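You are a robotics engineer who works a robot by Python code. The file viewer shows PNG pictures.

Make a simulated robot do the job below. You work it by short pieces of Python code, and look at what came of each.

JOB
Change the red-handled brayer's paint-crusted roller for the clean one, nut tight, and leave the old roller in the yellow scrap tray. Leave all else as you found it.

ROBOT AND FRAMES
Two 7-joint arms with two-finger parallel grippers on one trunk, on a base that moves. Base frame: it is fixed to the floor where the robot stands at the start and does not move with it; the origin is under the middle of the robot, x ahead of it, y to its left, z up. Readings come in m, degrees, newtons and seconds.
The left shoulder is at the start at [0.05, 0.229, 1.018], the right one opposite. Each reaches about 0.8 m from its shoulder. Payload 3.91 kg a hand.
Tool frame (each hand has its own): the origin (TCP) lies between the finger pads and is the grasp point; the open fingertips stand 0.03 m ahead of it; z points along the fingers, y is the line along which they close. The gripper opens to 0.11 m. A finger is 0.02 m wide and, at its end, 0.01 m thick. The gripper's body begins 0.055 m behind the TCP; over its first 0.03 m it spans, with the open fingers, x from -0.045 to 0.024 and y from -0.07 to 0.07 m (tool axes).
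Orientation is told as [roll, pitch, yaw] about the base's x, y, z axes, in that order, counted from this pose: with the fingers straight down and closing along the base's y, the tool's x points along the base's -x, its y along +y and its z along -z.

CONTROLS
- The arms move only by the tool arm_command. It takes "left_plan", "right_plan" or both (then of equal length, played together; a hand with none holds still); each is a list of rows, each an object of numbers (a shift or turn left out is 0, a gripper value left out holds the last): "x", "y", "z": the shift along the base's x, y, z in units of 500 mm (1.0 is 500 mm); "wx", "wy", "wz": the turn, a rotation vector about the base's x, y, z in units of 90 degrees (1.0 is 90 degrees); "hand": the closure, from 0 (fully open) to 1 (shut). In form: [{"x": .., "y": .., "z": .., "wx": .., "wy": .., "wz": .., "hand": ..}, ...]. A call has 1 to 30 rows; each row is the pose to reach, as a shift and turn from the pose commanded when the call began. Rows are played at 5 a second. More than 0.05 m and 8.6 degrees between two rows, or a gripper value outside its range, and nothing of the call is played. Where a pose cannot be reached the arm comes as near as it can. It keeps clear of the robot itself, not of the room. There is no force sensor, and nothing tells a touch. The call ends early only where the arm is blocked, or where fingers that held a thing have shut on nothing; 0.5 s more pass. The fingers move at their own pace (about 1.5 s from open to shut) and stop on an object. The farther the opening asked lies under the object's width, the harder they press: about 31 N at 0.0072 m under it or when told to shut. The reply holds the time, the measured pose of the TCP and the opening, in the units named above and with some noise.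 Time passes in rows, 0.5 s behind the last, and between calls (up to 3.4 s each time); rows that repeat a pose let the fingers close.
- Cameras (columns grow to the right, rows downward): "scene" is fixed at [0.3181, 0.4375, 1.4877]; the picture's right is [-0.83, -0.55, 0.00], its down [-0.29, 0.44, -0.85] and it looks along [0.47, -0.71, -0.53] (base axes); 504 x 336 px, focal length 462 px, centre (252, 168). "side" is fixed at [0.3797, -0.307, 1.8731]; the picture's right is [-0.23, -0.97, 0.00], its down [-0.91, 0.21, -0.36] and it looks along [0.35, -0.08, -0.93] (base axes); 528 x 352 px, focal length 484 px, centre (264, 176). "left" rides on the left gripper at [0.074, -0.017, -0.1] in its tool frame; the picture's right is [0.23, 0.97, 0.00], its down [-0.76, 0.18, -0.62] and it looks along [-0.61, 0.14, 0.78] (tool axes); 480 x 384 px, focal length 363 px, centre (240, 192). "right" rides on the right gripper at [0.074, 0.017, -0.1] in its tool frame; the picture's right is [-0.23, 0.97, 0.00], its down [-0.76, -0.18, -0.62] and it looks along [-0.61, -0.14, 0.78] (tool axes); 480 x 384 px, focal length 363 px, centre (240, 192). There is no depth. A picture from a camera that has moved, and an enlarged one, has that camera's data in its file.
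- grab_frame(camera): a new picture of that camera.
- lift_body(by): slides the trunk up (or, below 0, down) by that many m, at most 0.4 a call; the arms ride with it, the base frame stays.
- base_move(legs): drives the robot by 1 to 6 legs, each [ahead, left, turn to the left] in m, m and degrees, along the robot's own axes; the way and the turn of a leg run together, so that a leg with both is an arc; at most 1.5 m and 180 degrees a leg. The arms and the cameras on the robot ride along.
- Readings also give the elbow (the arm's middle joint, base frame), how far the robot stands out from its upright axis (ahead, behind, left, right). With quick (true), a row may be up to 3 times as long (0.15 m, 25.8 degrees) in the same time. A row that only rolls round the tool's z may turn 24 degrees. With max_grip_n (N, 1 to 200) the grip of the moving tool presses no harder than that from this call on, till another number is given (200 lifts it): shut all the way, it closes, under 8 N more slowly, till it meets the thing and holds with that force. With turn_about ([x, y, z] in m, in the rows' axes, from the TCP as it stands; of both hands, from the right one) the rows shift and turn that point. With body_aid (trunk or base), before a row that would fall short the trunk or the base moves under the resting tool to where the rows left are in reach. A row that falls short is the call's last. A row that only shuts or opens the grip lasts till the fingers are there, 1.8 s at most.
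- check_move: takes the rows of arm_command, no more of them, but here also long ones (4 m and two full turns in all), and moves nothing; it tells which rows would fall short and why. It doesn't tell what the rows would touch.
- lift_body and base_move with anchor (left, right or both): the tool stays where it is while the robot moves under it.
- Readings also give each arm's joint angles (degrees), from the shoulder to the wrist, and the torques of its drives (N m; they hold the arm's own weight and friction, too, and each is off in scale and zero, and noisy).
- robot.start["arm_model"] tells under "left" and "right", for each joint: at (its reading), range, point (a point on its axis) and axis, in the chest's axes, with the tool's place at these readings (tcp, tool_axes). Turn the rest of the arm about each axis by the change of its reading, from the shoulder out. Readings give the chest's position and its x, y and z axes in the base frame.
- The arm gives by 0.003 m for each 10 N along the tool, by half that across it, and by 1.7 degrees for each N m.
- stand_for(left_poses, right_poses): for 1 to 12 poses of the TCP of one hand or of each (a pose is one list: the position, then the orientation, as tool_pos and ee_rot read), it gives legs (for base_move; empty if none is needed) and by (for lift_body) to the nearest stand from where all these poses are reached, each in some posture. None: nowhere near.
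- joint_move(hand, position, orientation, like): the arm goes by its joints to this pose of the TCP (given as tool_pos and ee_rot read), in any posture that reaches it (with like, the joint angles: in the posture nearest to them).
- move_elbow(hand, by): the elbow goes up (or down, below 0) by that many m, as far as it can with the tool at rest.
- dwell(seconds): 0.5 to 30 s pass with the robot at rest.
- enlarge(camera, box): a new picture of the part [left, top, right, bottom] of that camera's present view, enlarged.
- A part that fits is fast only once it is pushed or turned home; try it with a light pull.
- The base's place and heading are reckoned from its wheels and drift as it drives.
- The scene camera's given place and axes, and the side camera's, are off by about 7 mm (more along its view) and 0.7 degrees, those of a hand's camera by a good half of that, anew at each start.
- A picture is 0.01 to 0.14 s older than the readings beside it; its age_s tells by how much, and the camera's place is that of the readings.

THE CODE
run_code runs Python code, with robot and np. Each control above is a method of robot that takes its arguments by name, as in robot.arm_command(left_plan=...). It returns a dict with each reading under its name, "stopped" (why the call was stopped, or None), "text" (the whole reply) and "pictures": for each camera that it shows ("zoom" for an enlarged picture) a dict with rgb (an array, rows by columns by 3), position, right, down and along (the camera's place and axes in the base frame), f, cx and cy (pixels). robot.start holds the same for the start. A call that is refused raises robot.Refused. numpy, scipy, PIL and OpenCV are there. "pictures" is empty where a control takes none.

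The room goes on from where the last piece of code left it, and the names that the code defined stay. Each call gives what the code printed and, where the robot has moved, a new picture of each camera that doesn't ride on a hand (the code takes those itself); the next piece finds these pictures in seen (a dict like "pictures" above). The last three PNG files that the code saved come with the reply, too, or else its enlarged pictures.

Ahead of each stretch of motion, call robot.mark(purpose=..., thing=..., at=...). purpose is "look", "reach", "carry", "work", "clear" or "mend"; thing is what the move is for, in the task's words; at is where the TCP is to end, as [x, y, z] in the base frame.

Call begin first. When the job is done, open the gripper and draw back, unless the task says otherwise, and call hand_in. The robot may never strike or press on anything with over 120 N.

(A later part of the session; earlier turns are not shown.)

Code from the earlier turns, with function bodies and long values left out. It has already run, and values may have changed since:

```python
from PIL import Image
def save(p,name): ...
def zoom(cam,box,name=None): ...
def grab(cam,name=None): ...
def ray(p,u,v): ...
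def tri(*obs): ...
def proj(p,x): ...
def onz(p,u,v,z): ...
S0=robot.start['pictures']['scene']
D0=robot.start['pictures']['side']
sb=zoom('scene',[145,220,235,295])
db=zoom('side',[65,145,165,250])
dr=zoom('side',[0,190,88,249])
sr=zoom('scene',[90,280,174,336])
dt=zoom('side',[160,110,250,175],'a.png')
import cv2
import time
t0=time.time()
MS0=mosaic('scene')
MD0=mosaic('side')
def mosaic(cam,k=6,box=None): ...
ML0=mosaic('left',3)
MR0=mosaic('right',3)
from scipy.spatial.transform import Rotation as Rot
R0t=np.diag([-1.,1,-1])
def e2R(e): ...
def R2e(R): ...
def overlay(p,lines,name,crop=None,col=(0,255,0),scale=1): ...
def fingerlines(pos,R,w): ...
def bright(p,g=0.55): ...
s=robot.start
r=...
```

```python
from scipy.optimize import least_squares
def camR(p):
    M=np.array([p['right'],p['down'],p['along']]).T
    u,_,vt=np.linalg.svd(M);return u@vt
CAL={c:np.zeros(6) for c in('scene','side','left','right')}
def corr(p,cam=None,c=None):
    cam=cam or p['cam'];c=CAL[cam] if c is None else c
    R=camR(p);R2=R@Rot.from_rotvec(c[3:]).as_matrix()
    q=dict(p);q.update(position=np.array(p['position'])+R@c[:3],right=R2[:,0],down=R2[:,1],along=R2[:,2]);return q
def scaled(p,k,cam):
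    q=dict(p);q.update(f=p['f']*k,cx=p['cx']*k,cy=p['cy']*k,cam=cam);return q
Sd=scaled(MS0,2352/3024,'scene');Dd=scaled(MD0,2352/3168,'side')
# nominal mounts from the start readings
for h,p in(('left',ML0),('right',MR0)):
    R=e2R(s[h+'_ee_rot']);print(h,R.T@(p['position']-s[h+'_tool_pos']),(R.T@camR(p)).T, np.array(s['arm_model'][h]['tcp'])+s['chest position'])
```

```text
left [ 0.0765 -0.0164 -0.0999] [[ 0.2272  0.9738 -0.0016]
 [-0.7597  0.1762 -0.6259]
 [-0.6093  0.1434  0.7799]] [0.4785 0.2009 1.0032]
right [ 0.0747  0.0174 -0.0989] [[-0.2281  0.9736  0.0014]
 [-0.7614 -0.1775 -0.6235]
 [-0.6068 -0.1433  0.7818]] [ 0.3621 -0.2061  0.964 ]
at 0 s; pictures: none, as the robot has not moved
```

```python
def mount(h):
    sg=1 if h=='left' else -1
    a=np.array([-0.608,0.142*sg,0.781]);a/=np.linalg.norm(a)
    r=np.array([0.142*sg,0.608,0]);r/=np.linalg.norm(r)
    return np.array([0.074,-0.017*sg,-0.1]),np.array([r,np.cross(a,r),a]).T
def hcam(p,pos=np.zeros(3),R=np.eye(3)):
    t,M=mount(p['cam']);M=R@M
    q=dict(p);q.update(position=np.array(pos)+R@t,right=M[:,0],down=M[:,1],along=M[:,2]);return q
PL0=np.array([0.4784,0.2009,1.0029]);PR0=np.array([0.3620,-0.2060,0.9644])
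Lw=hcam(ML0,PL0,R0t);Rw=hcam(MR0,PR0,R0t);Lt=hcam(ML0);Rt=hcam(MR0)
def linedist(p,a,b,uv):
    A=proj(p,a);B=proj(p,b);d=(B-A)/np.linalg.norm(B-A);e=np.array(uv)-A
    return d[0]*e[1]-d[1]*e[0]
pairs=[('t',(178,1352),(72,565)),('t',(153,1408),(28,603)),('t',(1543,1096),(1081,1073)),('t',(1674,697),(1765,717)),('t',(1674,723),(1720,752)),
('t',(1635,435),(2268,276)),('t',(1668,449),(2272,328)),('t',(1691,432),(2343,317)),
('m',(1031,811),(1035,440)),('m',(1567,1005),(1191,1011)),('m',(1518,1006),(1153,977)),('m',(1550,1018),(1162,1009)),('m',(1450,1141),(949,1064)),('m',(1416,1128),(941,1031)),
('f',(1530,183),(2059,49)),('f',(1328,866),(1195,694)),('f',(1685,599),(1954,591)),('f',(591,1427),(23.5,947)),('f',(1811,876),(1577,1039))]
hp=[((659,77),(1256,111)),((782,114),(1394,90)),((777,137),(1390,112)),((654,100),(1253,134)),((645,67),(1237,107))]
X0=np.array([tri((Sd,*a),(Dd,*b))[0] for k,a,b in pairs]+[tri((Lw,*a),(Rw,*b))[0] for a,b in hp])
def res0(v,ret=False):
    c=v[:24].reshape(4,6);zt,zm,xs,ys,zs,xe,ze,fw,ft=v[24:33];X=v[33:].reshape(-1,3)
    S=corr(Sd,c=c[0]);D=corr(Dd,c=c[1]);L=corr(Lw,c=c[2]);R=corr(Rw,c=c[3]);l=corr(Lt,c=c[2]);r=corr(Rt,c=c[3])
    o=[]
    for i in range(4):
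        k=1 if i<2 else .6
        o+=list(c[i]/(k*np.array([.006,.006,.012,.01,.01,.01])))
    for (k,a,b),x in zip(pairs,X):
        o+=list((proj(S,x)-a)/1.5)+list((proj(D,x)-b)/1.5)
        if k=='t':o.append((x[2]-zt)/.0003)
        if k=='m':o.append((x[2]-zm)/.0003)
    for (a,b),x in zip(hp,X[len(pairs):]):
        o+=list((proj(L,x)-a)/2.5)+list((proj(R,x)-b)/2.5)
    w=.055
    for cam,obs in((l,[(321,275),(320,413),(1195,455),(1127,571)]),(r,[(338,415),(393,524),(1159,243),(1156,381)])):
        for x,uv in zip([(fw,-w,ft),(-fw,-w,ft),(fw,w,ft),(-fw,w,ft)],obs): o+=list((proj(cam,x)-uv)/2.5)
    for cam,sg,uv in((l,-1,(115,768)),(l,1,(1305,941)),(r,-1,(275,818)),(r,1,(1331,658))):
        o.append(linedist(cam,(-fw,sg*w,.03),(-fw,sg*w,-.03),uv)/3)
    for cam,sg,uv in((l,-1,(412,964)),(l,1,(1404,1088)),(r,-1,(272,919)),(r,1,(1120,802))):
        o+=list((proj(cam,(xs,sg*ys,zs))-uv)/1.5)
    for cam,uv in((l,(0,754)),(l,(1440,959)),(r,(0,859)),(r,(1440,642))):
        o.append(linedist(cam,(xe,-.02,ze),(xe,.02,ze),uv)/2)
    o+=[(xs-.024)/.002,(xe-.024)/.002,(ze+.055)/.002,(fw-.01)/.0005,(ft-.03)/.0005]
    # fingertip seen by scene
    o+=list((proj(S,PR0+[0,.063,-.03])-(2074,1391))/6)
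    # bench edge: all on one line
    E=np.array([onz(L,0,10,zt),onz(L,1440,416,zt),onz(R,385,562,zt),onz(R,1205,462,zt),onz(R,0,610,zt),onz(D,150,1562,zt),onz(D,2352,1203,zt),onz(S,1620,1568,zt),onz(S,2045,1000,zt)])
    pf=np.polyfit(E[:,1],E[:,0],1);o+=list((np.polyval(pf,E[:,1])-E[:,0])/.0015)
    F=np.array([onz(L,265,519,zm),onz(L,785,599,zm),onz(D,0,1315,zm),onz(D,1191,1011,zm)])
    pf2=np.polyfit(F[:,1],F[:,0],1);o+=list((np.polyval(pf2,F[:,1])-F[:,0])/.0007)
    o+=list((onz(R,694,54,0)-onz(D,1085,1436,0))[:2]/.004)
    if ret: return E,F,pf
    return np.array(o)
v0=np.r_[np.zeros(24),.82,.828,.024,.025,-.065,.024,-.055,.01,.03,X0.ravel()]
sol=least_squares(res0,v0,x_scale=.01);v=sol.x
cov=np.linalg.inv(sol.jac.T@sol.jac);sd=np.sqrt(np.diag(cov))
print(sol.cost,v[:24].reshape(4,6),sd[:24].reshape(4,6),v[24:33],sd[24:33],sep='\n');print(np.round(sol.fun,1))
for i,c in enumerate(CAL):CAL[c]=v[6*i:6*i+6].copy()
print(res0(v,True));print(v[33:].reshape(-1,3))
```

```text
23.257558582145613
[[-0.0026 -0.002  -0.0011 -0.0043 -0.0211 -0.0085]
 [ 0.0034 -0.0007  0.0103 -0.0005  0.0062 -0.0011]
 [-0.0049 -0.0027  0.0101  0.0084 -0.0061  0.0048]
 [-0.0025  0.0017  0.0004 -0.0065  0.     -0.0065]]
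[[0.0027 0.0022 0.0057 0.002  0.0026 0.0021]
 [0.004  0.0043 0.0061 0.0034 0.0027 0.0024]
 [0.0004 0.0005 0.0005 0.0031 0.0025 0.0013]
 [0.0003 0.0005 0.0005 0.0029 0.002  0.0013]]
[ 0.7958  0.8042  0.0236  0.0246 -0.0632  0.0227 -0.0544  0.0096  0.0298]
[0.0028 0.0027 0.0005 0.0003 0.0006 0.001  0.001  0.0001 0.0005]
[-0.4 -0.3 -0.1 -0.4 -2.1 -0.9  0.6 -0.1  0.9 -0.   0.6 -0.1 -1.4 -0.7
  1.4  1.4 -1.   0.8 -0.7  0.5  0.1 -1.1  0.  -1.1  0.   0.2  0.1 -0.2
  0.1 -0.3  0.   0.4  0.2  0.1  0.1 -0.1 -0.1 -0.  -0.  -0.2  0.1  0.1
  0.1  0.   0.2  0.  -0.1 -0.1 -0.  -0.1 -0.1  0.   0.1 -0.  -0.3  0.1
  0.2  0.2  0.   0.4 -0.  -0.2 -0.2 -0.   0.5 -0.5 -0.6 -0.2 -0.2  0.6
  0.7 -0.1 -0.9  0.1 -0.1  0.2  0.2 -0.   0.1 -0.3 -0.   0.2  0.3  0.
  0.1  0.1 -0.  -0.1  0.   0.3 -0.  -0.2 -0.2 -0.1 -0.  -0.   0.   0.
 -0.3 -0.2  0.2  0.3  0.   0.  -0.  -0.   0.1  0.  -0.  -0.1 -0.1 -0.1
  0.1  0.1  0.1 -0.1 -0.   0.1 -0.2  0.3  0.  -0.3  0.  -0.  -0.   0.
  0.1 -0.1 -0.   0.1  0.2 -0.2 -0.   0.3 -0.3 -0.3  0.2  1.3 -0.6 -0.2
  0.1 -0.8 -0.4 -0.2  0.2  0.   0.4  0.4  0.1 -0.8  0.6 -0.   0.3  0.2
 -0.2 -0.   0.2 -0.3  0.  -0.2 -0.2  0.5 -0.  -0.4  0.   0.5 -0.2 -0.7
  0.3 -0.8 -0.4  0.2 -0.9 -3.   1.6  0.6  0.4  0.4 -1.  -0.3  0.8  0.5
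  0.2 -0.2  0.  -0.1  0.4  1. ]
(array([[ 0.5037,  0.0183,  0.7958],
       [ 0.5263,  0.4357,  0.7958],
       [ 0.4727, -0.3433,  0.7958],
       [ 0.4907, -0.0931,  0.7958],
       [ 0.4637, -0.475 ,  0.7958],
       [ 0.5095,  0.1424,  0.7958],
       [ 0.4327, -0.9282,  0.7958],
       [ 0.4898, -0.0967,  0.7958],
       [ 0.4586, -0.5444,  0.7958]]), array([[ 0.6411,  0.0802,  0.8042],
       [ 0.6362,  0.2536,  0.8042],
       [ 0.6376,  0.2019,  0.8042],
       [ 0.6553, -0.3891,  0.8042]]), array([0.0708, 0.4979]))
[[ 1.042   0.1525  0.7958]
 [ 1.0234  0.1768  0.7958]
 [ 0.6386 -0.3282  0.7957]
 [ 0.7465 -0.7282  0.7958]
 [ 0.7328 -0.698   0.7958]
 [ 0.9469 -1.1059  0.7958]
 [ 0.9132 -1.0939  0.7958]
 [ 0.9114 -1.1372  0.7958]
 [ 0.9961 -0.3789  0.8041]
 [ 0.656  -0.3892  0.8042]
 [ 0.677  -0.3745  0.8042]
 [ 0.6594 -0.3751  0.8042]
 [ 0.6561 -0.2646  0.8042]
 [ 0.6738 -0.2638  0.8042]
 [ 0.9428 -0.8635  1.0617]
 [ 0.8258 -0.4316  0.8013]
 [ 0.7932 -0.8518  0.8001]
 [ 0.7802  0.1365  0.9049]
 [ 0.5979 -0.5763  0.8012]
 [ 0.6507  0.1802  0.1144]
 [ 0.6566  0.288   0.1174]
 [ 0.6762  0.2893  0.114 ]
 [ 0.6698  0.1795  0.1138]
 [ 0.647   0.1674  0.1069]]
at 0 s; pictures: none, as the robot has not moved
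```

```python
MS0['cam']='scene';MD0['cam']='side'
def crop(p,box,k=1):
    q=dict(p);im=p['rgb'][box[1]:box[3],box[0]:box[2]]
    if k!=1: im=cv2.resize(im,None,fx=k,fy=k,interpolation=cv2.INTER_CUBIC if k>1 else cv2.INTER_AREA)
    q.update(rgb=np.ascontiguousarray(im),f=p['f']*k,cx=(p['cx']-box[0])*k,cy=(p['cy']-box[1])*k);return q
cS=crop(MS0,[910,1370,1340,1710],2.5);cD=crop(MD0,[460,920,870,1480],2)
save(cS,'a.png');save(cD,'b.png')
S=corr(Sd);D=corr(Dd)
for a,b in[((940,938),(759,577)),((1092,820),(1012,519)),((1238,872),(1055,675)),((1095,1008),(794,742))]:print('tray',tri((S,*a),(D,*b)))
print('card TL',tri((S,1120,366),(D,1153,158)))
```

```text
tray (array([ 0.9279, -0.2181,  0.8377]), [0.0001, 0.0001])
tray (array([ 0.9341, -0.3556,  0.833 ]), [0.0003, 0.0003])
tray (array([ 0.8393, -0.3592,  0.8331]), [0.0004, 0.0004])
tray (array([ 0.8317, -0.2205,  0.8342]), [0.0006, 0.0006])
card TL (array([ 0.9749, -0.4438,  1.0623]), [0.0009, 0.0009])
at 0 s; pictures: a.png, b.png
```

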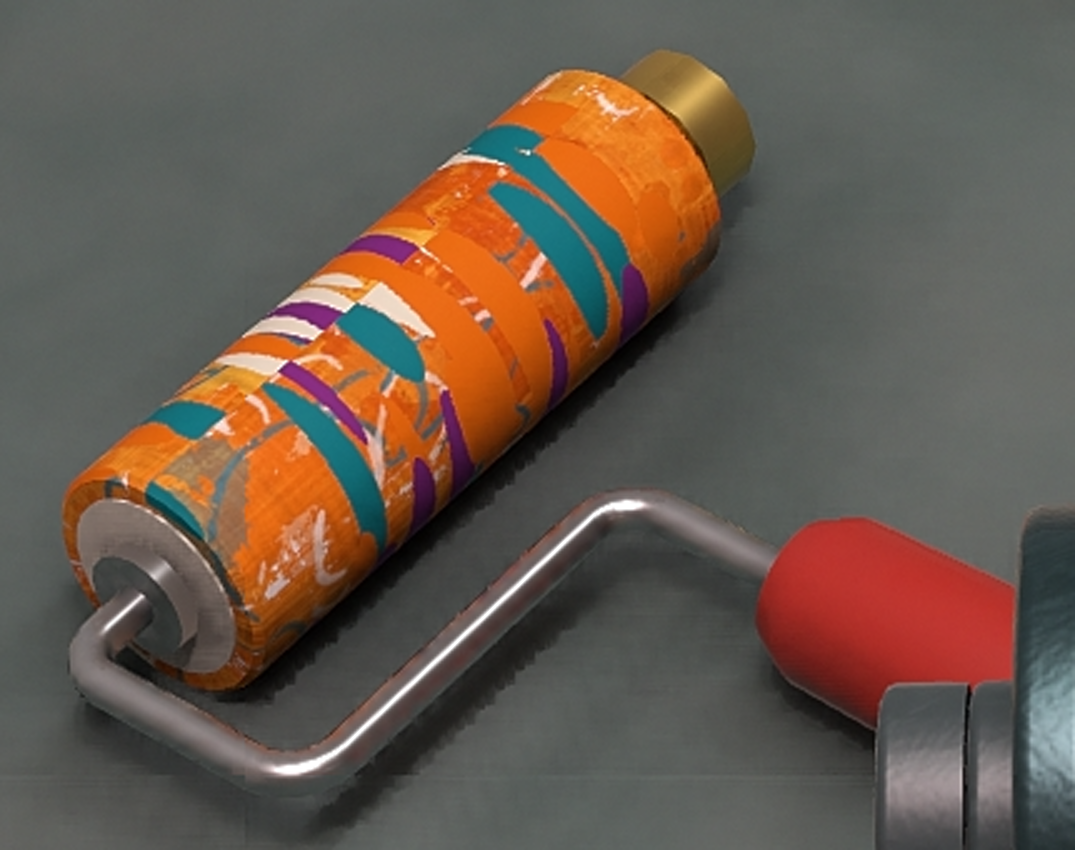

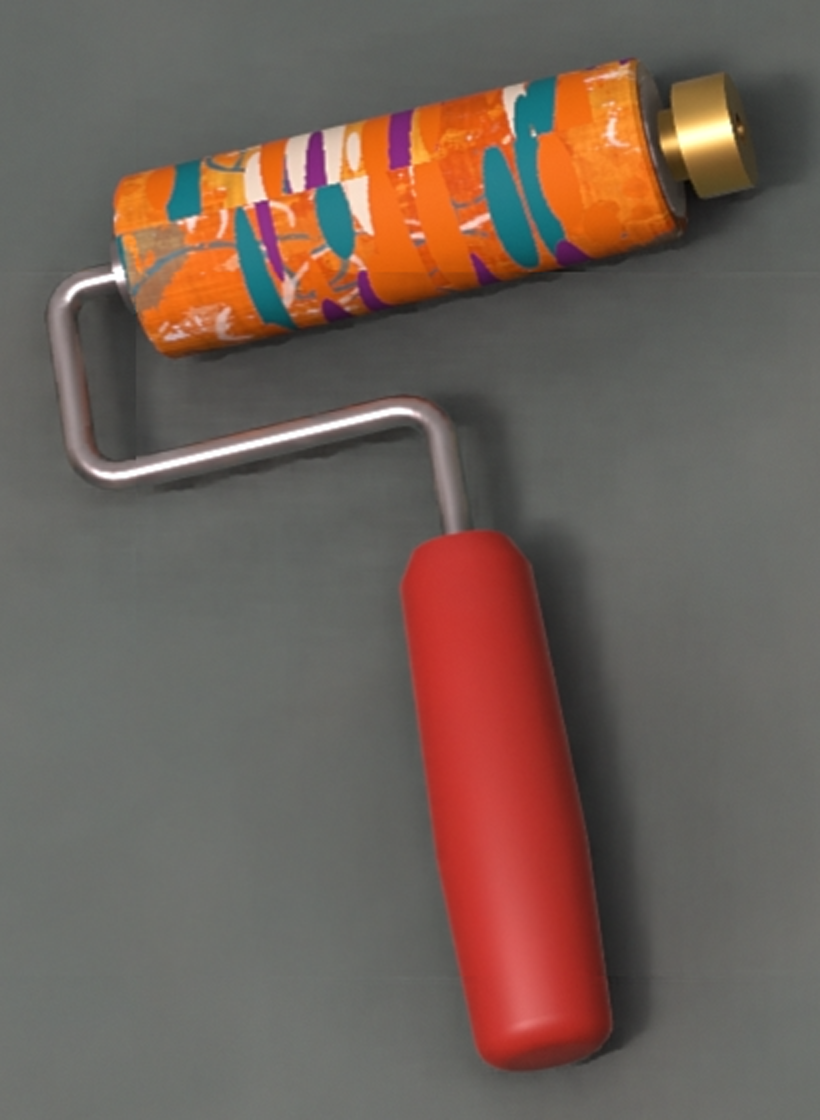

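```python
cs=corr(cS);cd=corr(cD)
for n,a,b in[('seam1',(411,262),(411,167)),('seam2',(282,369),(256,204)),('seam3',(492,186),(490,147))]:print(n,tri((cs,*a),(cd,*b)))
for n,uv,z in[('nuthole',(739,123),.823),('axle in',(118,277),.823),('w1',(62,320),.822),('w1b',(80,445),.821),('w2',(130,472),.821),('w2b',(385,413),.821),('w3',(443,450),.821),('w3b',(457,530),.82),('hl',(401,585),.82),('hr',(534,570),.82),('hl',(436,860),.818),('hr',(586,825),.818),('hl',(477,1045),.816),('hr',(612,1020),.816),('hend',(546,1050),.816),('rl',(400,110),.823),('rr',(440,300),.823)]:print(n,onz(cd,*uv,z))
# brayer frame: origin = nut top centre, z = axle towards nut, x = from handle to axle
def circ(c,R,r,n=32): return [c+R@np.array([r*np.cos(t),r*np.sin(t),0]) for t in np.linspace(0,2*np.pi,n+1)]
def nutshape(c,R,r,fl,ang):
    t=np.linspace(0,2*np.pi,65);P=np.c_[r*np.cos(t),np.clip(r*np.sin(t),-fl/2,fl/2),0*t]
    return [c+R@Rot.from_euler('z',ang,degrees=True).apply(x) for x in P]
def brayer(o,R,nut=90):
    T=lambda *x:o+R@np.array(x)
    L=[[T(0,0,0),T(0,0,-.131),T(-.038,0,-.131),T(-.038,0,-.064),T(-.172,0,-.064)]]
    L+=[circ(T(0,0,z),R,r) for z,r in[(-.015,.0185),(-.114,.0185),(-.0145,.007),(-.1175,.008)]]
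    L+=[nutshape(T(0,0,z),R,.013,.018,nut) for z in(0,-.01)]
    Rh=R@Rot.from_euler('y',90,degrees=True).as_matrix()
    L+=[circ(T(x,0,-.064),Rh,r) for x,r in[(-.072,.012),(-.13,.0135),(-.17,.012)]]
    return L
def frame(z,x):
    z=np.array(z,float);z/=np.linalg.norm(z);y=np.cross(z,x);y/=np.linalg.norm(y);return np.array([np.cross(y,z),y,z]).T
Bo=onz(cd,739,123,.823);BR=frame(Bo-onz(cd,118,277,.823),[1,0,.04]);print(Bo,BR)
overlay(cs,brayer(Bo,BR),'a.png');overlay(cd,brayer(Bo,BR),'b.png')
```

```text
seam1 (array([ 0.8639, -0.0706,  0.8377]), [0.0003, 0.0003])
seam2 (array([ 0.8611, -0.0421,  0.841 ]), [0.0001, 0.0001])
seam3 (array([ 0.8629, -0.0865,  0.8407]), [0.0, 0.0])
nuthole [ 0.8654 -0.1301  0.823 ]
axle in [ 0.8603 -0.0101  0.823 ]
w1 [0.8543 0.0015 0.822 ]
w1b [0.8286 0.0009 0.821 ]
w2 [ 0.821  -0.0078  0.821 ]
w2b [ 0.8221 -0.0561  0.821 ]
w3 [ 0.8122 -0.066   0.821 ]
w3b [ 0.796  -0.0664  0.82  ]
hl [ 0.7875 -0.0549  0.82  ]
hr [ 0.7848 -0.0796  0.82  ]
hl [ 0.7333 -0.0545  0.818 ]
hr [ 0.7338 -0.0824  0.818 ]
hl [ 0.6973 -0.0572  0.816 ]
hr [ 0.6964 -0.0819  0.816 ]
hend [ 0.6936 -0.0694  0.816 ]
rl [ 0.8828 -0.0666  0.823 ]
rr [ 0.8418 -0.0695  0.823 ]
[ 0.8654 -0.1301  0.823 ] [[ 0.9983 -0.04    0.0428]
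 [ 0.0428 -0.0017 -0.9991]
 [ 0.04    0.9992  0.    ]]
at 0 s; pictures: a.png, b.png
```

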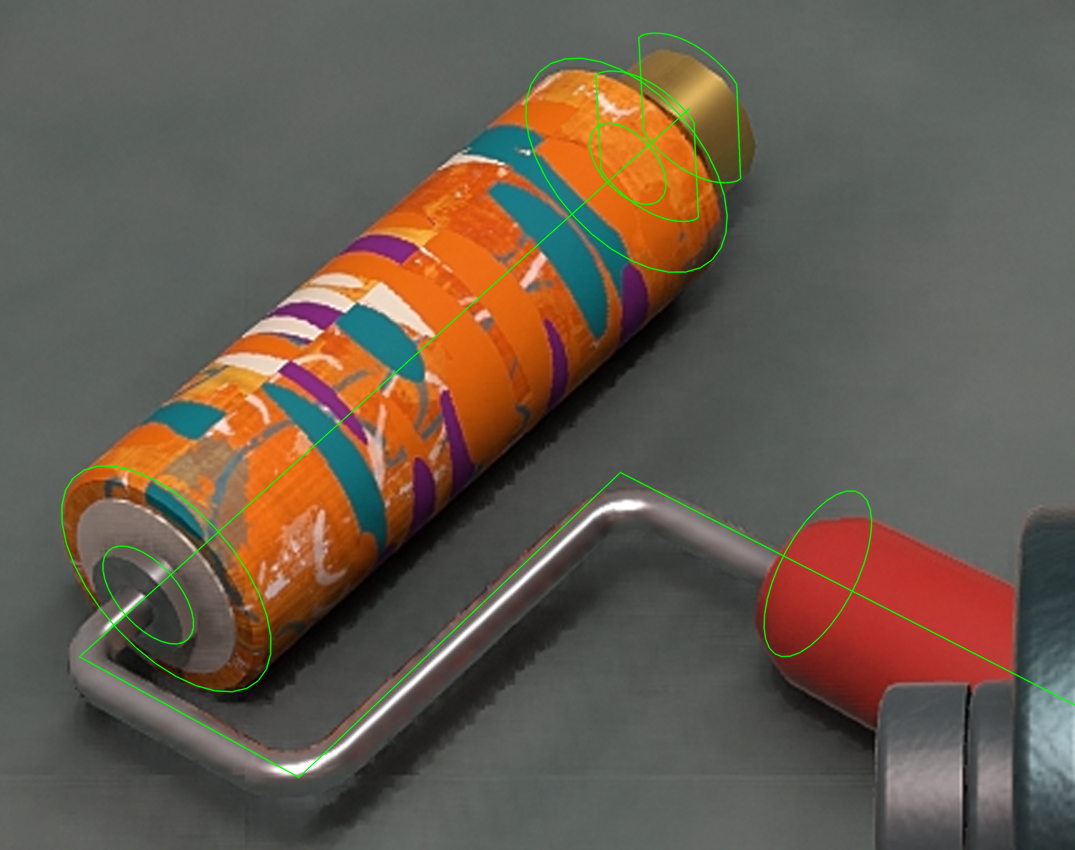

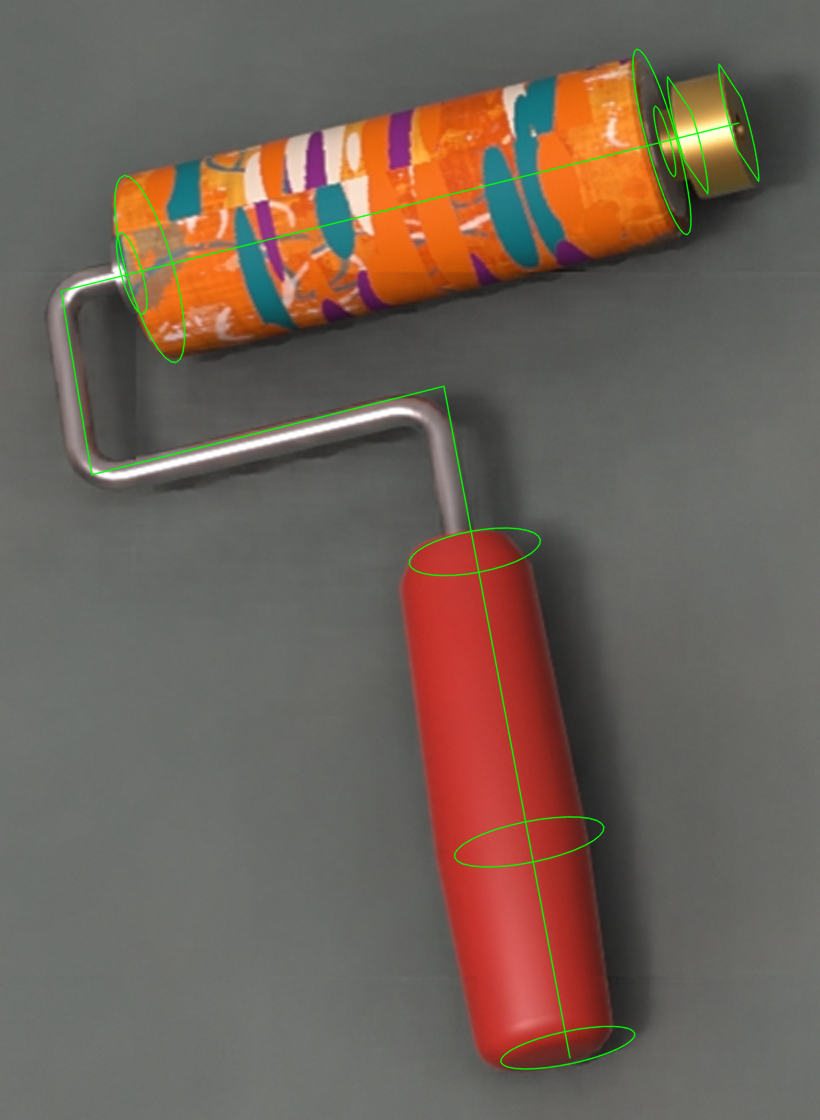

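```python
Lc=corr(Lw);Rc=corr(Rw)
print('leg',onz(Rc,694,54,0),onz(Rc,651,60,0),'leg2',onz(Lc,1350,165,0),onz(Lc,1322,204,0))
print('shelf',onz(Rc,705,125,.1),onz(Rc,1440,8,.1),onz(Lc,1365,237,.1),onz(Lc,700,8,.1))
print('stretcher',[onz(Rc,700,288,z) for z in(.5,.6,.7)],[onz(Lc,700,125,z) for z in(.5,.6,.7)])
dtc=corr(dt,'side')
for uv in[(84,118),(121,294),(130,301),(420,232),(429,222),(382,46),(372,41),(90,105)]:print(onz(dtc,*uv,.835))
AM=robot.start['arm_model']
def fk(h,q,full=False):
    m=AM[h];R=np.eye(3);t=np.zeros(3);P=[];A=[]
    for i in range(7):
        p=np.array(m['point'][i]);a=np.array(m['axis'][i]);a=a/np.linalg.norm(a)
        P.append(R@p+t);A.append(R@a)
        Ri=cv2.Rodrigues(a*np.radians(q[i]-m['at'][i]))[0]
        t=t+R@(p-Ri@p);R=R@Ri
    pos=R@np.array(m['tcp'])+t;Rt_=R@np.array(m['tool_axes']).T
    return (pos,Rt_,np.array(P),np.array(A)) if full else (pos,Rt_)
def ik(h,pos,R,q0,it=60):
    q=np.array(q0,float);rg=np.array(AM[h]['range'])
    for _ in range(it):
        p,Rc_,P,A=fk(h,q,True)
        e=np.r_[pos-p,.3*Rot.from_matrix(R@Rc_.T).as_rotvec()]
        if np.linalg.norm(e)<1e-5:break
        J=np.vstack([np.cross(A,p-P).T,.3*A.T])
        dq=np.degrees(J.T@np.linalg.solve(J@J.T+1e-4*np.eye(6),e))
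        dq*=min(1,15/np.abs(dq).max());q=np.clip(q+dq,rg[:,0],rg[:,1])
    return q,np.linalg.norm(e)
def iks(h,pos,R,n=25):
    rg=np.array(AM[h]['range']);out=[];rs=np.random.RandomState(0)
    for i in range(n):
        q0=np.clip(np.array(AM[h]['at'])+rs.randn(7)*(40 if i else 0),rg[:,0],rg[:,1])
        q,e=ik(h,pos,R,q0)
        if e<1e-4: out.append((round(float(np.minimum(q-rg[:,0],rg[:,1]-q).min()),1),np.round(q)))
    return sorted(out,key=lambda x:-x[0])
def Rx(a):return Rot.from_euler('x',a,degrees=True).as_matrix()
def Ry(a):return Rot.from_euler('y',a,degrees=True).as_matrix()
def Rz(a):return Rot.from_euler('z',a,degrees=True).as_matrix()
RG=Rz(1)@Ry(-27)@R0t;print(RG,R2e(RG))
```

```text
leg [ 0.5297 -0.2753  0.    ] [ 0.526  -0.3147  0.    ] leg2 [0.6086 0.8589 0.    ] [0.6493 0.8533 0.    ]
shelf [ 0.5638 -0.2716  0.1   ] [0.6063 0.323  0.1   ] [0.6463 0.8479 0.1   ] [0.5948 0.2032 0.1   ]
stretcher [array([ 0.5334, -0.2612,  0.5   ]), array([ 0.4902, -0.2489,  0.6   ]), array([ 0.4469, -0.2366,  0.7   ])] [array([0.5742, 0.2054, 0.5   ]), array([0.5465, 0.2011, 0.6   ]), array([0.5187, 0.1969, 0.7   ])]
[ 0.9229 -0.22    0.835 ]
[ 0.8374 -0.2221  0.835 ]
[ 0.8334 -0.2253  0.835 ]
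[ 0.8371 -0.3515  0.835 ]
[ 0.8409 -0.3562  0.835 ]
[ 0.9284 -0.3535  0.835 ]
[ 0.9318 -0.3497  0.835 ]
[ 0.9285 -0.2236  0.835 ]
[[-0.8909 -0.0175  0.4539]
 [-0.0156  0.9998  0.0079]
 [-0.454   0.     -0.891 ]] [  0. -27.   1.]
at 0 s; pictures: none, as the robot has not moved
```

```python
def keyposes(N,psi=0,al=55,lean=12,th=0):
    K={}
    g=np.array([.772,-.0675,.819]);K['grasp']=('left',g-RG[:,2]*.0205,RG)
    RW=Rz(psi)@Rx(-90)@Ry(-25)@R0t
    K['hold']=('left',N+Rz(psi)@[-.09,0,-.064]-RW[:,2]*.0205,RW)
    for y in(90,180,270):K['nut%d'%y]=('right',N+[0,0,.021],Rz(y)@R0t)
    Re=Rz(psi-15)@Rx(al)@Rz(90)@R0t
    K['old']=('right',N+[0,0,-.045]-Re[:,2]*.017,Re);K['oldup']=('right',N+[0,0,.09]-Re[:,2]*.017,Re)
    Rl=Rz(th)@Ry(-lean)@Rx(al-90)@Rz(90)@R0t
    K['lay']=('right',np.array([.878,-.268,.826])-Rl[:,2]*.017,Rl)
    Rc_=Rz(30)@Ry(-15)@Rz(180)@R0t
    K['clean']=('right',np.array([.78,.1365,.885])-Rc_[:,2]*.012,Rc_)
    K['cleanup']=('right',N+[0,0,.1]-Rc_[:,2]*.012,Rc_)
    K['nutdown']=('right',np.array([N[0]+.02,N[1]-.14,.84]),Rz(200)@R0t)
    return K
for ch in([.22,.06,1.138],[.22,.08,1.17]):
    print(ch)
    for k,(h,p,R) in keyposes(np.array([.70,-.09,.965])).items():
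        r=iks(h,p-ch,R,12);w=p-R[:,2]*.19-ch-[.05,.229 if h=='left' else -.229,0]
        print(k,round(np.linalg.norm(w),3),[(m,q.tolist(),np.round(fk(h,q,True)[2][3]+ch,2).tolist()) for m,q in r[:2]])
K=keyposes(np.array([.70,-.09,.965]))
print(robot.stand_for(left_poses=[list(map(float,np.r_[p,R2e(R)])) for h,p,R in K.values() if h=='left'],right_poses=[list(map(float,np.r_[p,R2e(R)])) for h,p,R in K.values() if h=='right'])['text'])
print(onz(Lc,1200,875,.8))
```

```text
[0.22, 0.06, 1.138]
grasp 0.557 [(10.5, [74.0, -13.0, -93.0, 56.0, 50.0, -74.0, 76.0], [0.56, 0.2, 1.05]), (10.4, [75.0, -13.0, -95.0, 56.0, 52.0, -73.0, 77.0], [0.56, 0.2, 1.06])]
hold 0.393 [(36.5, [23.0, 19.0, -63.0, 107.0, 20.0, -10.0, 99.0], [0.4, 0.37, 0.87]), (36.5, [16.0, 15.0, -56.0, 107.0, 43.0, -14.0, 70.0], [0.36, 0.35, 0.85])]
nut90 0.439 [(6.5, [77.0, 33.0, -65.0, 96.0, -100.0, 108.0, 149.0], [0.53, -0.32, 1.09])]
nut180 0.439 [(26.7, [117.0, 32.0, -120.0, 96.0, -68.0, 74.0, 55.0], [0.52, -0.32, 1.25]), (9.3, [80.0, 34.0, -69.0, 96.0, -97.0, 106.0, 59.0], [0.53, -0.33, 1.1])]
nut270 0.439 [(20.1, [92.0, 36.0, -86.0, 96.0, -88.0, 95.0, -31.0], [0.53, -0.34, 1.15]), (17.7, [89.0, 36.0, -82.0, 96.0, -90.0, 97.0, -30.0], [0.53, -0.34, 1.14])]
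old 0.408 [(40.1, [76.0, 63.0, -91.0, 104.0, -53.0, 38.0, 120.0], [0.42, -0.44, 1.1])]
oldup 0.397 [(32.9, [83.0, 64.0, -74.0, 107.0, -58.0, 54.0, 139.0], [0.42, -0.44, 1.12])]
lay 0.591 [(14.7, [70.0, 15.0, -71.0, 37.0, -149.0, 86.0, 117.0], [0.56, -0.23, 1.04])]
clean 0.545 [(22.1, [86.0, -1.0, -95.0, 61.0, -100.0, 71.0, 34.0], [0.58, -0.14, 1.11]), (21.9, [78.0, -1.0, -81.0, 61.0, -113.0, 79.0, 32.0], [0.57, -0.14, 1.08])]
cleanup 0.407 [(25.1, [102.0, 43.0, -83.0, 104.0, -86.0, 90.0, 32.0], [0.5, -0.37, 1.19]), (20.8, [96.0, 42.0, -76.0, 104.0, -89.0, 94.0, 32.0], [0.51, -0.36, 1.17])]
nutdown 0.467 [(32.9, [72.0, 50.0, -84.0, 88.0, -101.0, 82.0, 18.0], [0.47, -0.39, 1.07]), (31.8, [94.0, 48.0, -115.0, 88.0, -87.0, 68.0, 19.0], [0.49, -0.39, 1.14])]
[0.22, 0.08, 1.17]
grasp 0.579 [(4.3, [67.0, -19.0, -88.0, 45.0, 42.0, -72.0, 72.0], [0.53, 0.19, 1.06]), (4.2, [71.0, -19.0, -96.0, 45.0, 51.0, -69.0, 75.0], [0.54, 0.19, 1.07])]
hold 0.423 [(42.3, [39.0, 19.0, -85.0, 100.0, 116.0, 16.0, 15.0], [0.46, 0.39, 0.94]), (38.1, [22.0, 15.0, -66.0, 100.0, 14.0, -5.0, 103.0], [0.39, 0.37, 0.89])]
nut90 0.434 [(10.2, [73.0, 37.0, -66.0, 97.0, -102.0, 105.0, 146.0], [0.52, -0.32, 1.1])]
nut180 0.434 [(12.2, [76.0, 38.0, -69.0, 97.0, -100.0, 103.0, 56.0], [0.52, -0.33, 1.12]), (11.4, [75.0, 37.0, -68.0, 97.0, -101.0, 104.0, 56.0], [0.52, -0.32, 1.11])]
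nut270 0.434 [(22.2, [88.0, 40.0, -86.0, 97.0, -91.0, 93.0, -33.0], [0.52, -0.33, 1.16]), (21.5, [87.0, 40.0, -85.0, 97.0, -92.0, 93.0, -33.0], [0.52, -0.33, 1.16])]
old 0.421 [(43.6, [72.0, 64.0, -91.0, 100.0, -49.0, 38.0, 112.0], [0.42, -0.42, 1.12])]
oldup 0.4 [(38.3, [79.0, 66.0, -75.0, 106.0, -56.0, 53.0, 132.0], [0.41, -0.42, 1.15])]
lay 0.6 [(15.8, [68.0, 14.0, -73.0, 30.0, -148.0, 79.0, 116.0], [0.56, -0.21, 1.06])]
clean 0.54 [(25.4, [82.0, 2.0, -94.0, 63.0, -104.0, 70.0, 34.0], [0.58, -0.14, 1.13]), (25.3, [76.0, 2.0, -84.0, 63.0, -113.0, 75.0, 32.0], [0.57, -0.14, 1.1])]
cleanup 0.397 [(26.7, [97.0, 47.0, -82.0, 107.0, -89.0, 88.0, 30.0], [0.49, -0.36, 1.2]), (23.6, [92.0, 46.0, -76.0, 107.0, -92.0, 91.0, 30.0], [0.5, -0.36, 1.18])]
nutdown 0.478 [(36.8, [69.0, 51.0, -84.0, 85.0, -102.0, 78.0, 14.0], [0.47, -0.38, 1.1]), (35.5, [67.0, 51.0, -81.0, 85.0, -104.0, 79.0, 14.0], [0.46, -0.38, 1.09])]
legs: [[0.225, -0.075, 0.0], [0.0, 0.0, 15.0]]
by: 0.0
[0.7501 0.4713 0.8   ]
at 0 s; pictures: scene, side
```

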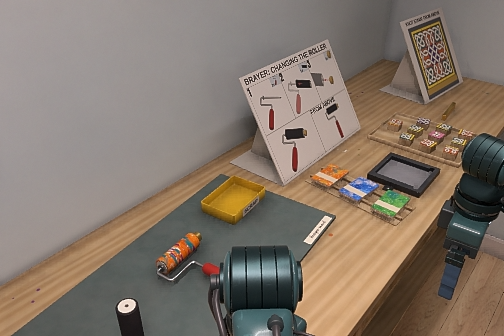

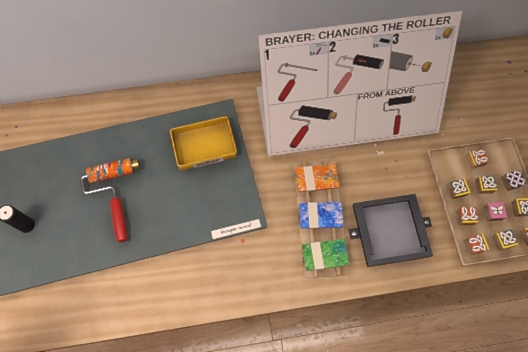

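```python
LOG=[]
def show(r,keys=('left','right')):
    LOG.append({k:v for k,v in r.items() if k!='pictures'})
    print('t',r.get('t'),'stopped',r['stopped'],'chest',r.get('chest position'))
    for h in keys:print(' ',h,r[h+'_tool_pos'],r[h+'_ee_rot'],'w',r[h+'_gripper_width'],'q',r[h+'_joint angles'],'tq',r[h+'_joint torques'])
robot.mark(purpose='reach',thing="red-handled brayer",at=[0.763,-0.068,0.837])
r=robot.lift_body(by=0.12);show(r)
r=robot.base_move(legs=[[0.225,0.02,0]]);show(r);print(r['text'])
```

```text
t 1.9 stopped None chest [-0.0003, 0.0002, 1.1363]
  left [0.479, 0.2006, 1.1224] [-0.1, 0.1, 0.0] w 0.11 q [99.3, 38.4, -71.0, 88.7, 97.5, -114.8, 53.3] tq [18.75, -0.9, 5.96, -0.47, 0.12, -0.14, -0.12]
  right [0.3617, -0.2066, 1.0823] [0.0, 0.0, 0.0] w 0.1103 q [88.8, 50.5, -60.5, 119.7, -75.7, 115.0, -107.9] tq [10.3, -0.11, 6.9, -1.35, 0.15, -0.02, 0.1]
t 3.9 stopped None chest [0.2254, 0.0203, 1.1371]
  left [0.7036, 0.222, 1.1218] [-0.1, 0.1, 0.1] w 0.11 q [99.4, 38.3, -71.0, 88.7, 97.5, -114.9, 53.3] tq [18.0, -0.32, 5.77, -0.34, 0.05, -0.05, -0.11]
  right [0.5864, -0.1846, 1.0836] [0.0, 0.0, 0.1] w 0.1103 q [88.9, 50.5, -60.5, 119.6, -75.6, 115.0, -107.9] tq [9.83, 0.3, 6.57, -1.26, 0.09, -0.1, 0.08]
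t: 3.9
left_tool_pos: [0.7036, 0.222, 1.1218]
left_ee_rot: [-0.1, 0.1, 0.1]
left_gripper_width: 0.11
left_joint angles: [99.4, 38.3, -71.0, 88.7, 97.5, -114.9, 53.3]
left_joint torques: [18.0, -0.32, 5.77, -0.34, 0.05, -0.05, -0.11]
left_elbow: [0.5226, 0.4267, 1.1832]
right_tool_pos: [0.5864, -0.1846, 1.0836]
right_ee_rot: [0.0, 0.0, 0.1]
right_gripper_width: 0.1103
right_joint angles: [88.9, 50.5, -60.5, 119.6, -75.6, 115.0, -107.9]
right_joint torques: [9.83, 0.3, 6.57, -1.26, 0.09, -0.1, 0.08]
right_elbow: [0.4889, -0.433, 1.1423]
trunk travel left (down, up): [-0.356, 0.147]
robot x, y, heading: [0.2245, 0.0201, -0.1]
stands out: [0.526, 0.295, 0.477, 0.526]
chest position: [0.2254, 0.0203, 1.1371]
chest axes: [[1.0, 0.0016, -0.0004], [-0.0016, 1.0, 0.0], [0.0004, 0.0, 1.0]]
at 4 s; pictures: scene, side
```

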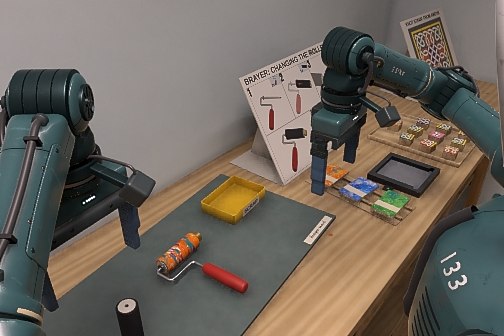

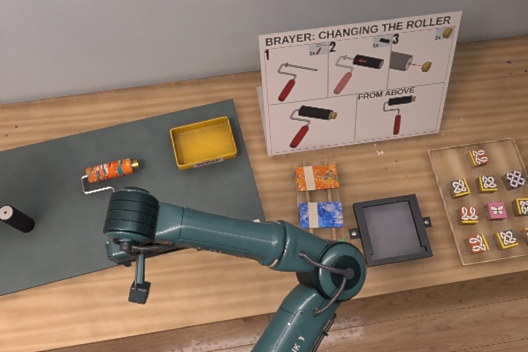

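```python
ML1=mosaic('left',3);MR1=mosaic('right',3);MS1=mosaic('scene',3)
r1=r
save(ML1,'a.png');save(MR1,'b.png')
overlay(corr(MS1),fingerlines(np.array(r['left_tool_pos']),R0t,.11)+fingerlines(np.array(r['right_tool_pos']),R0t,.11),'c.png')
for h,p in(('left',ML1),('right',MR1)):
    t,M=mount(h);R=camR(p)@M.T;print(h,p['position']-R@t,R2e(R))
```

```text
left [0.7029 0.222  1.1213] [-0.0701  0.1688  0.1172]
right [ 0.5868 -0.1843  1.0832] [-0.0695  0.1308  0.0856]
at 4 s; pictures: a.png, b.png, c.png
```

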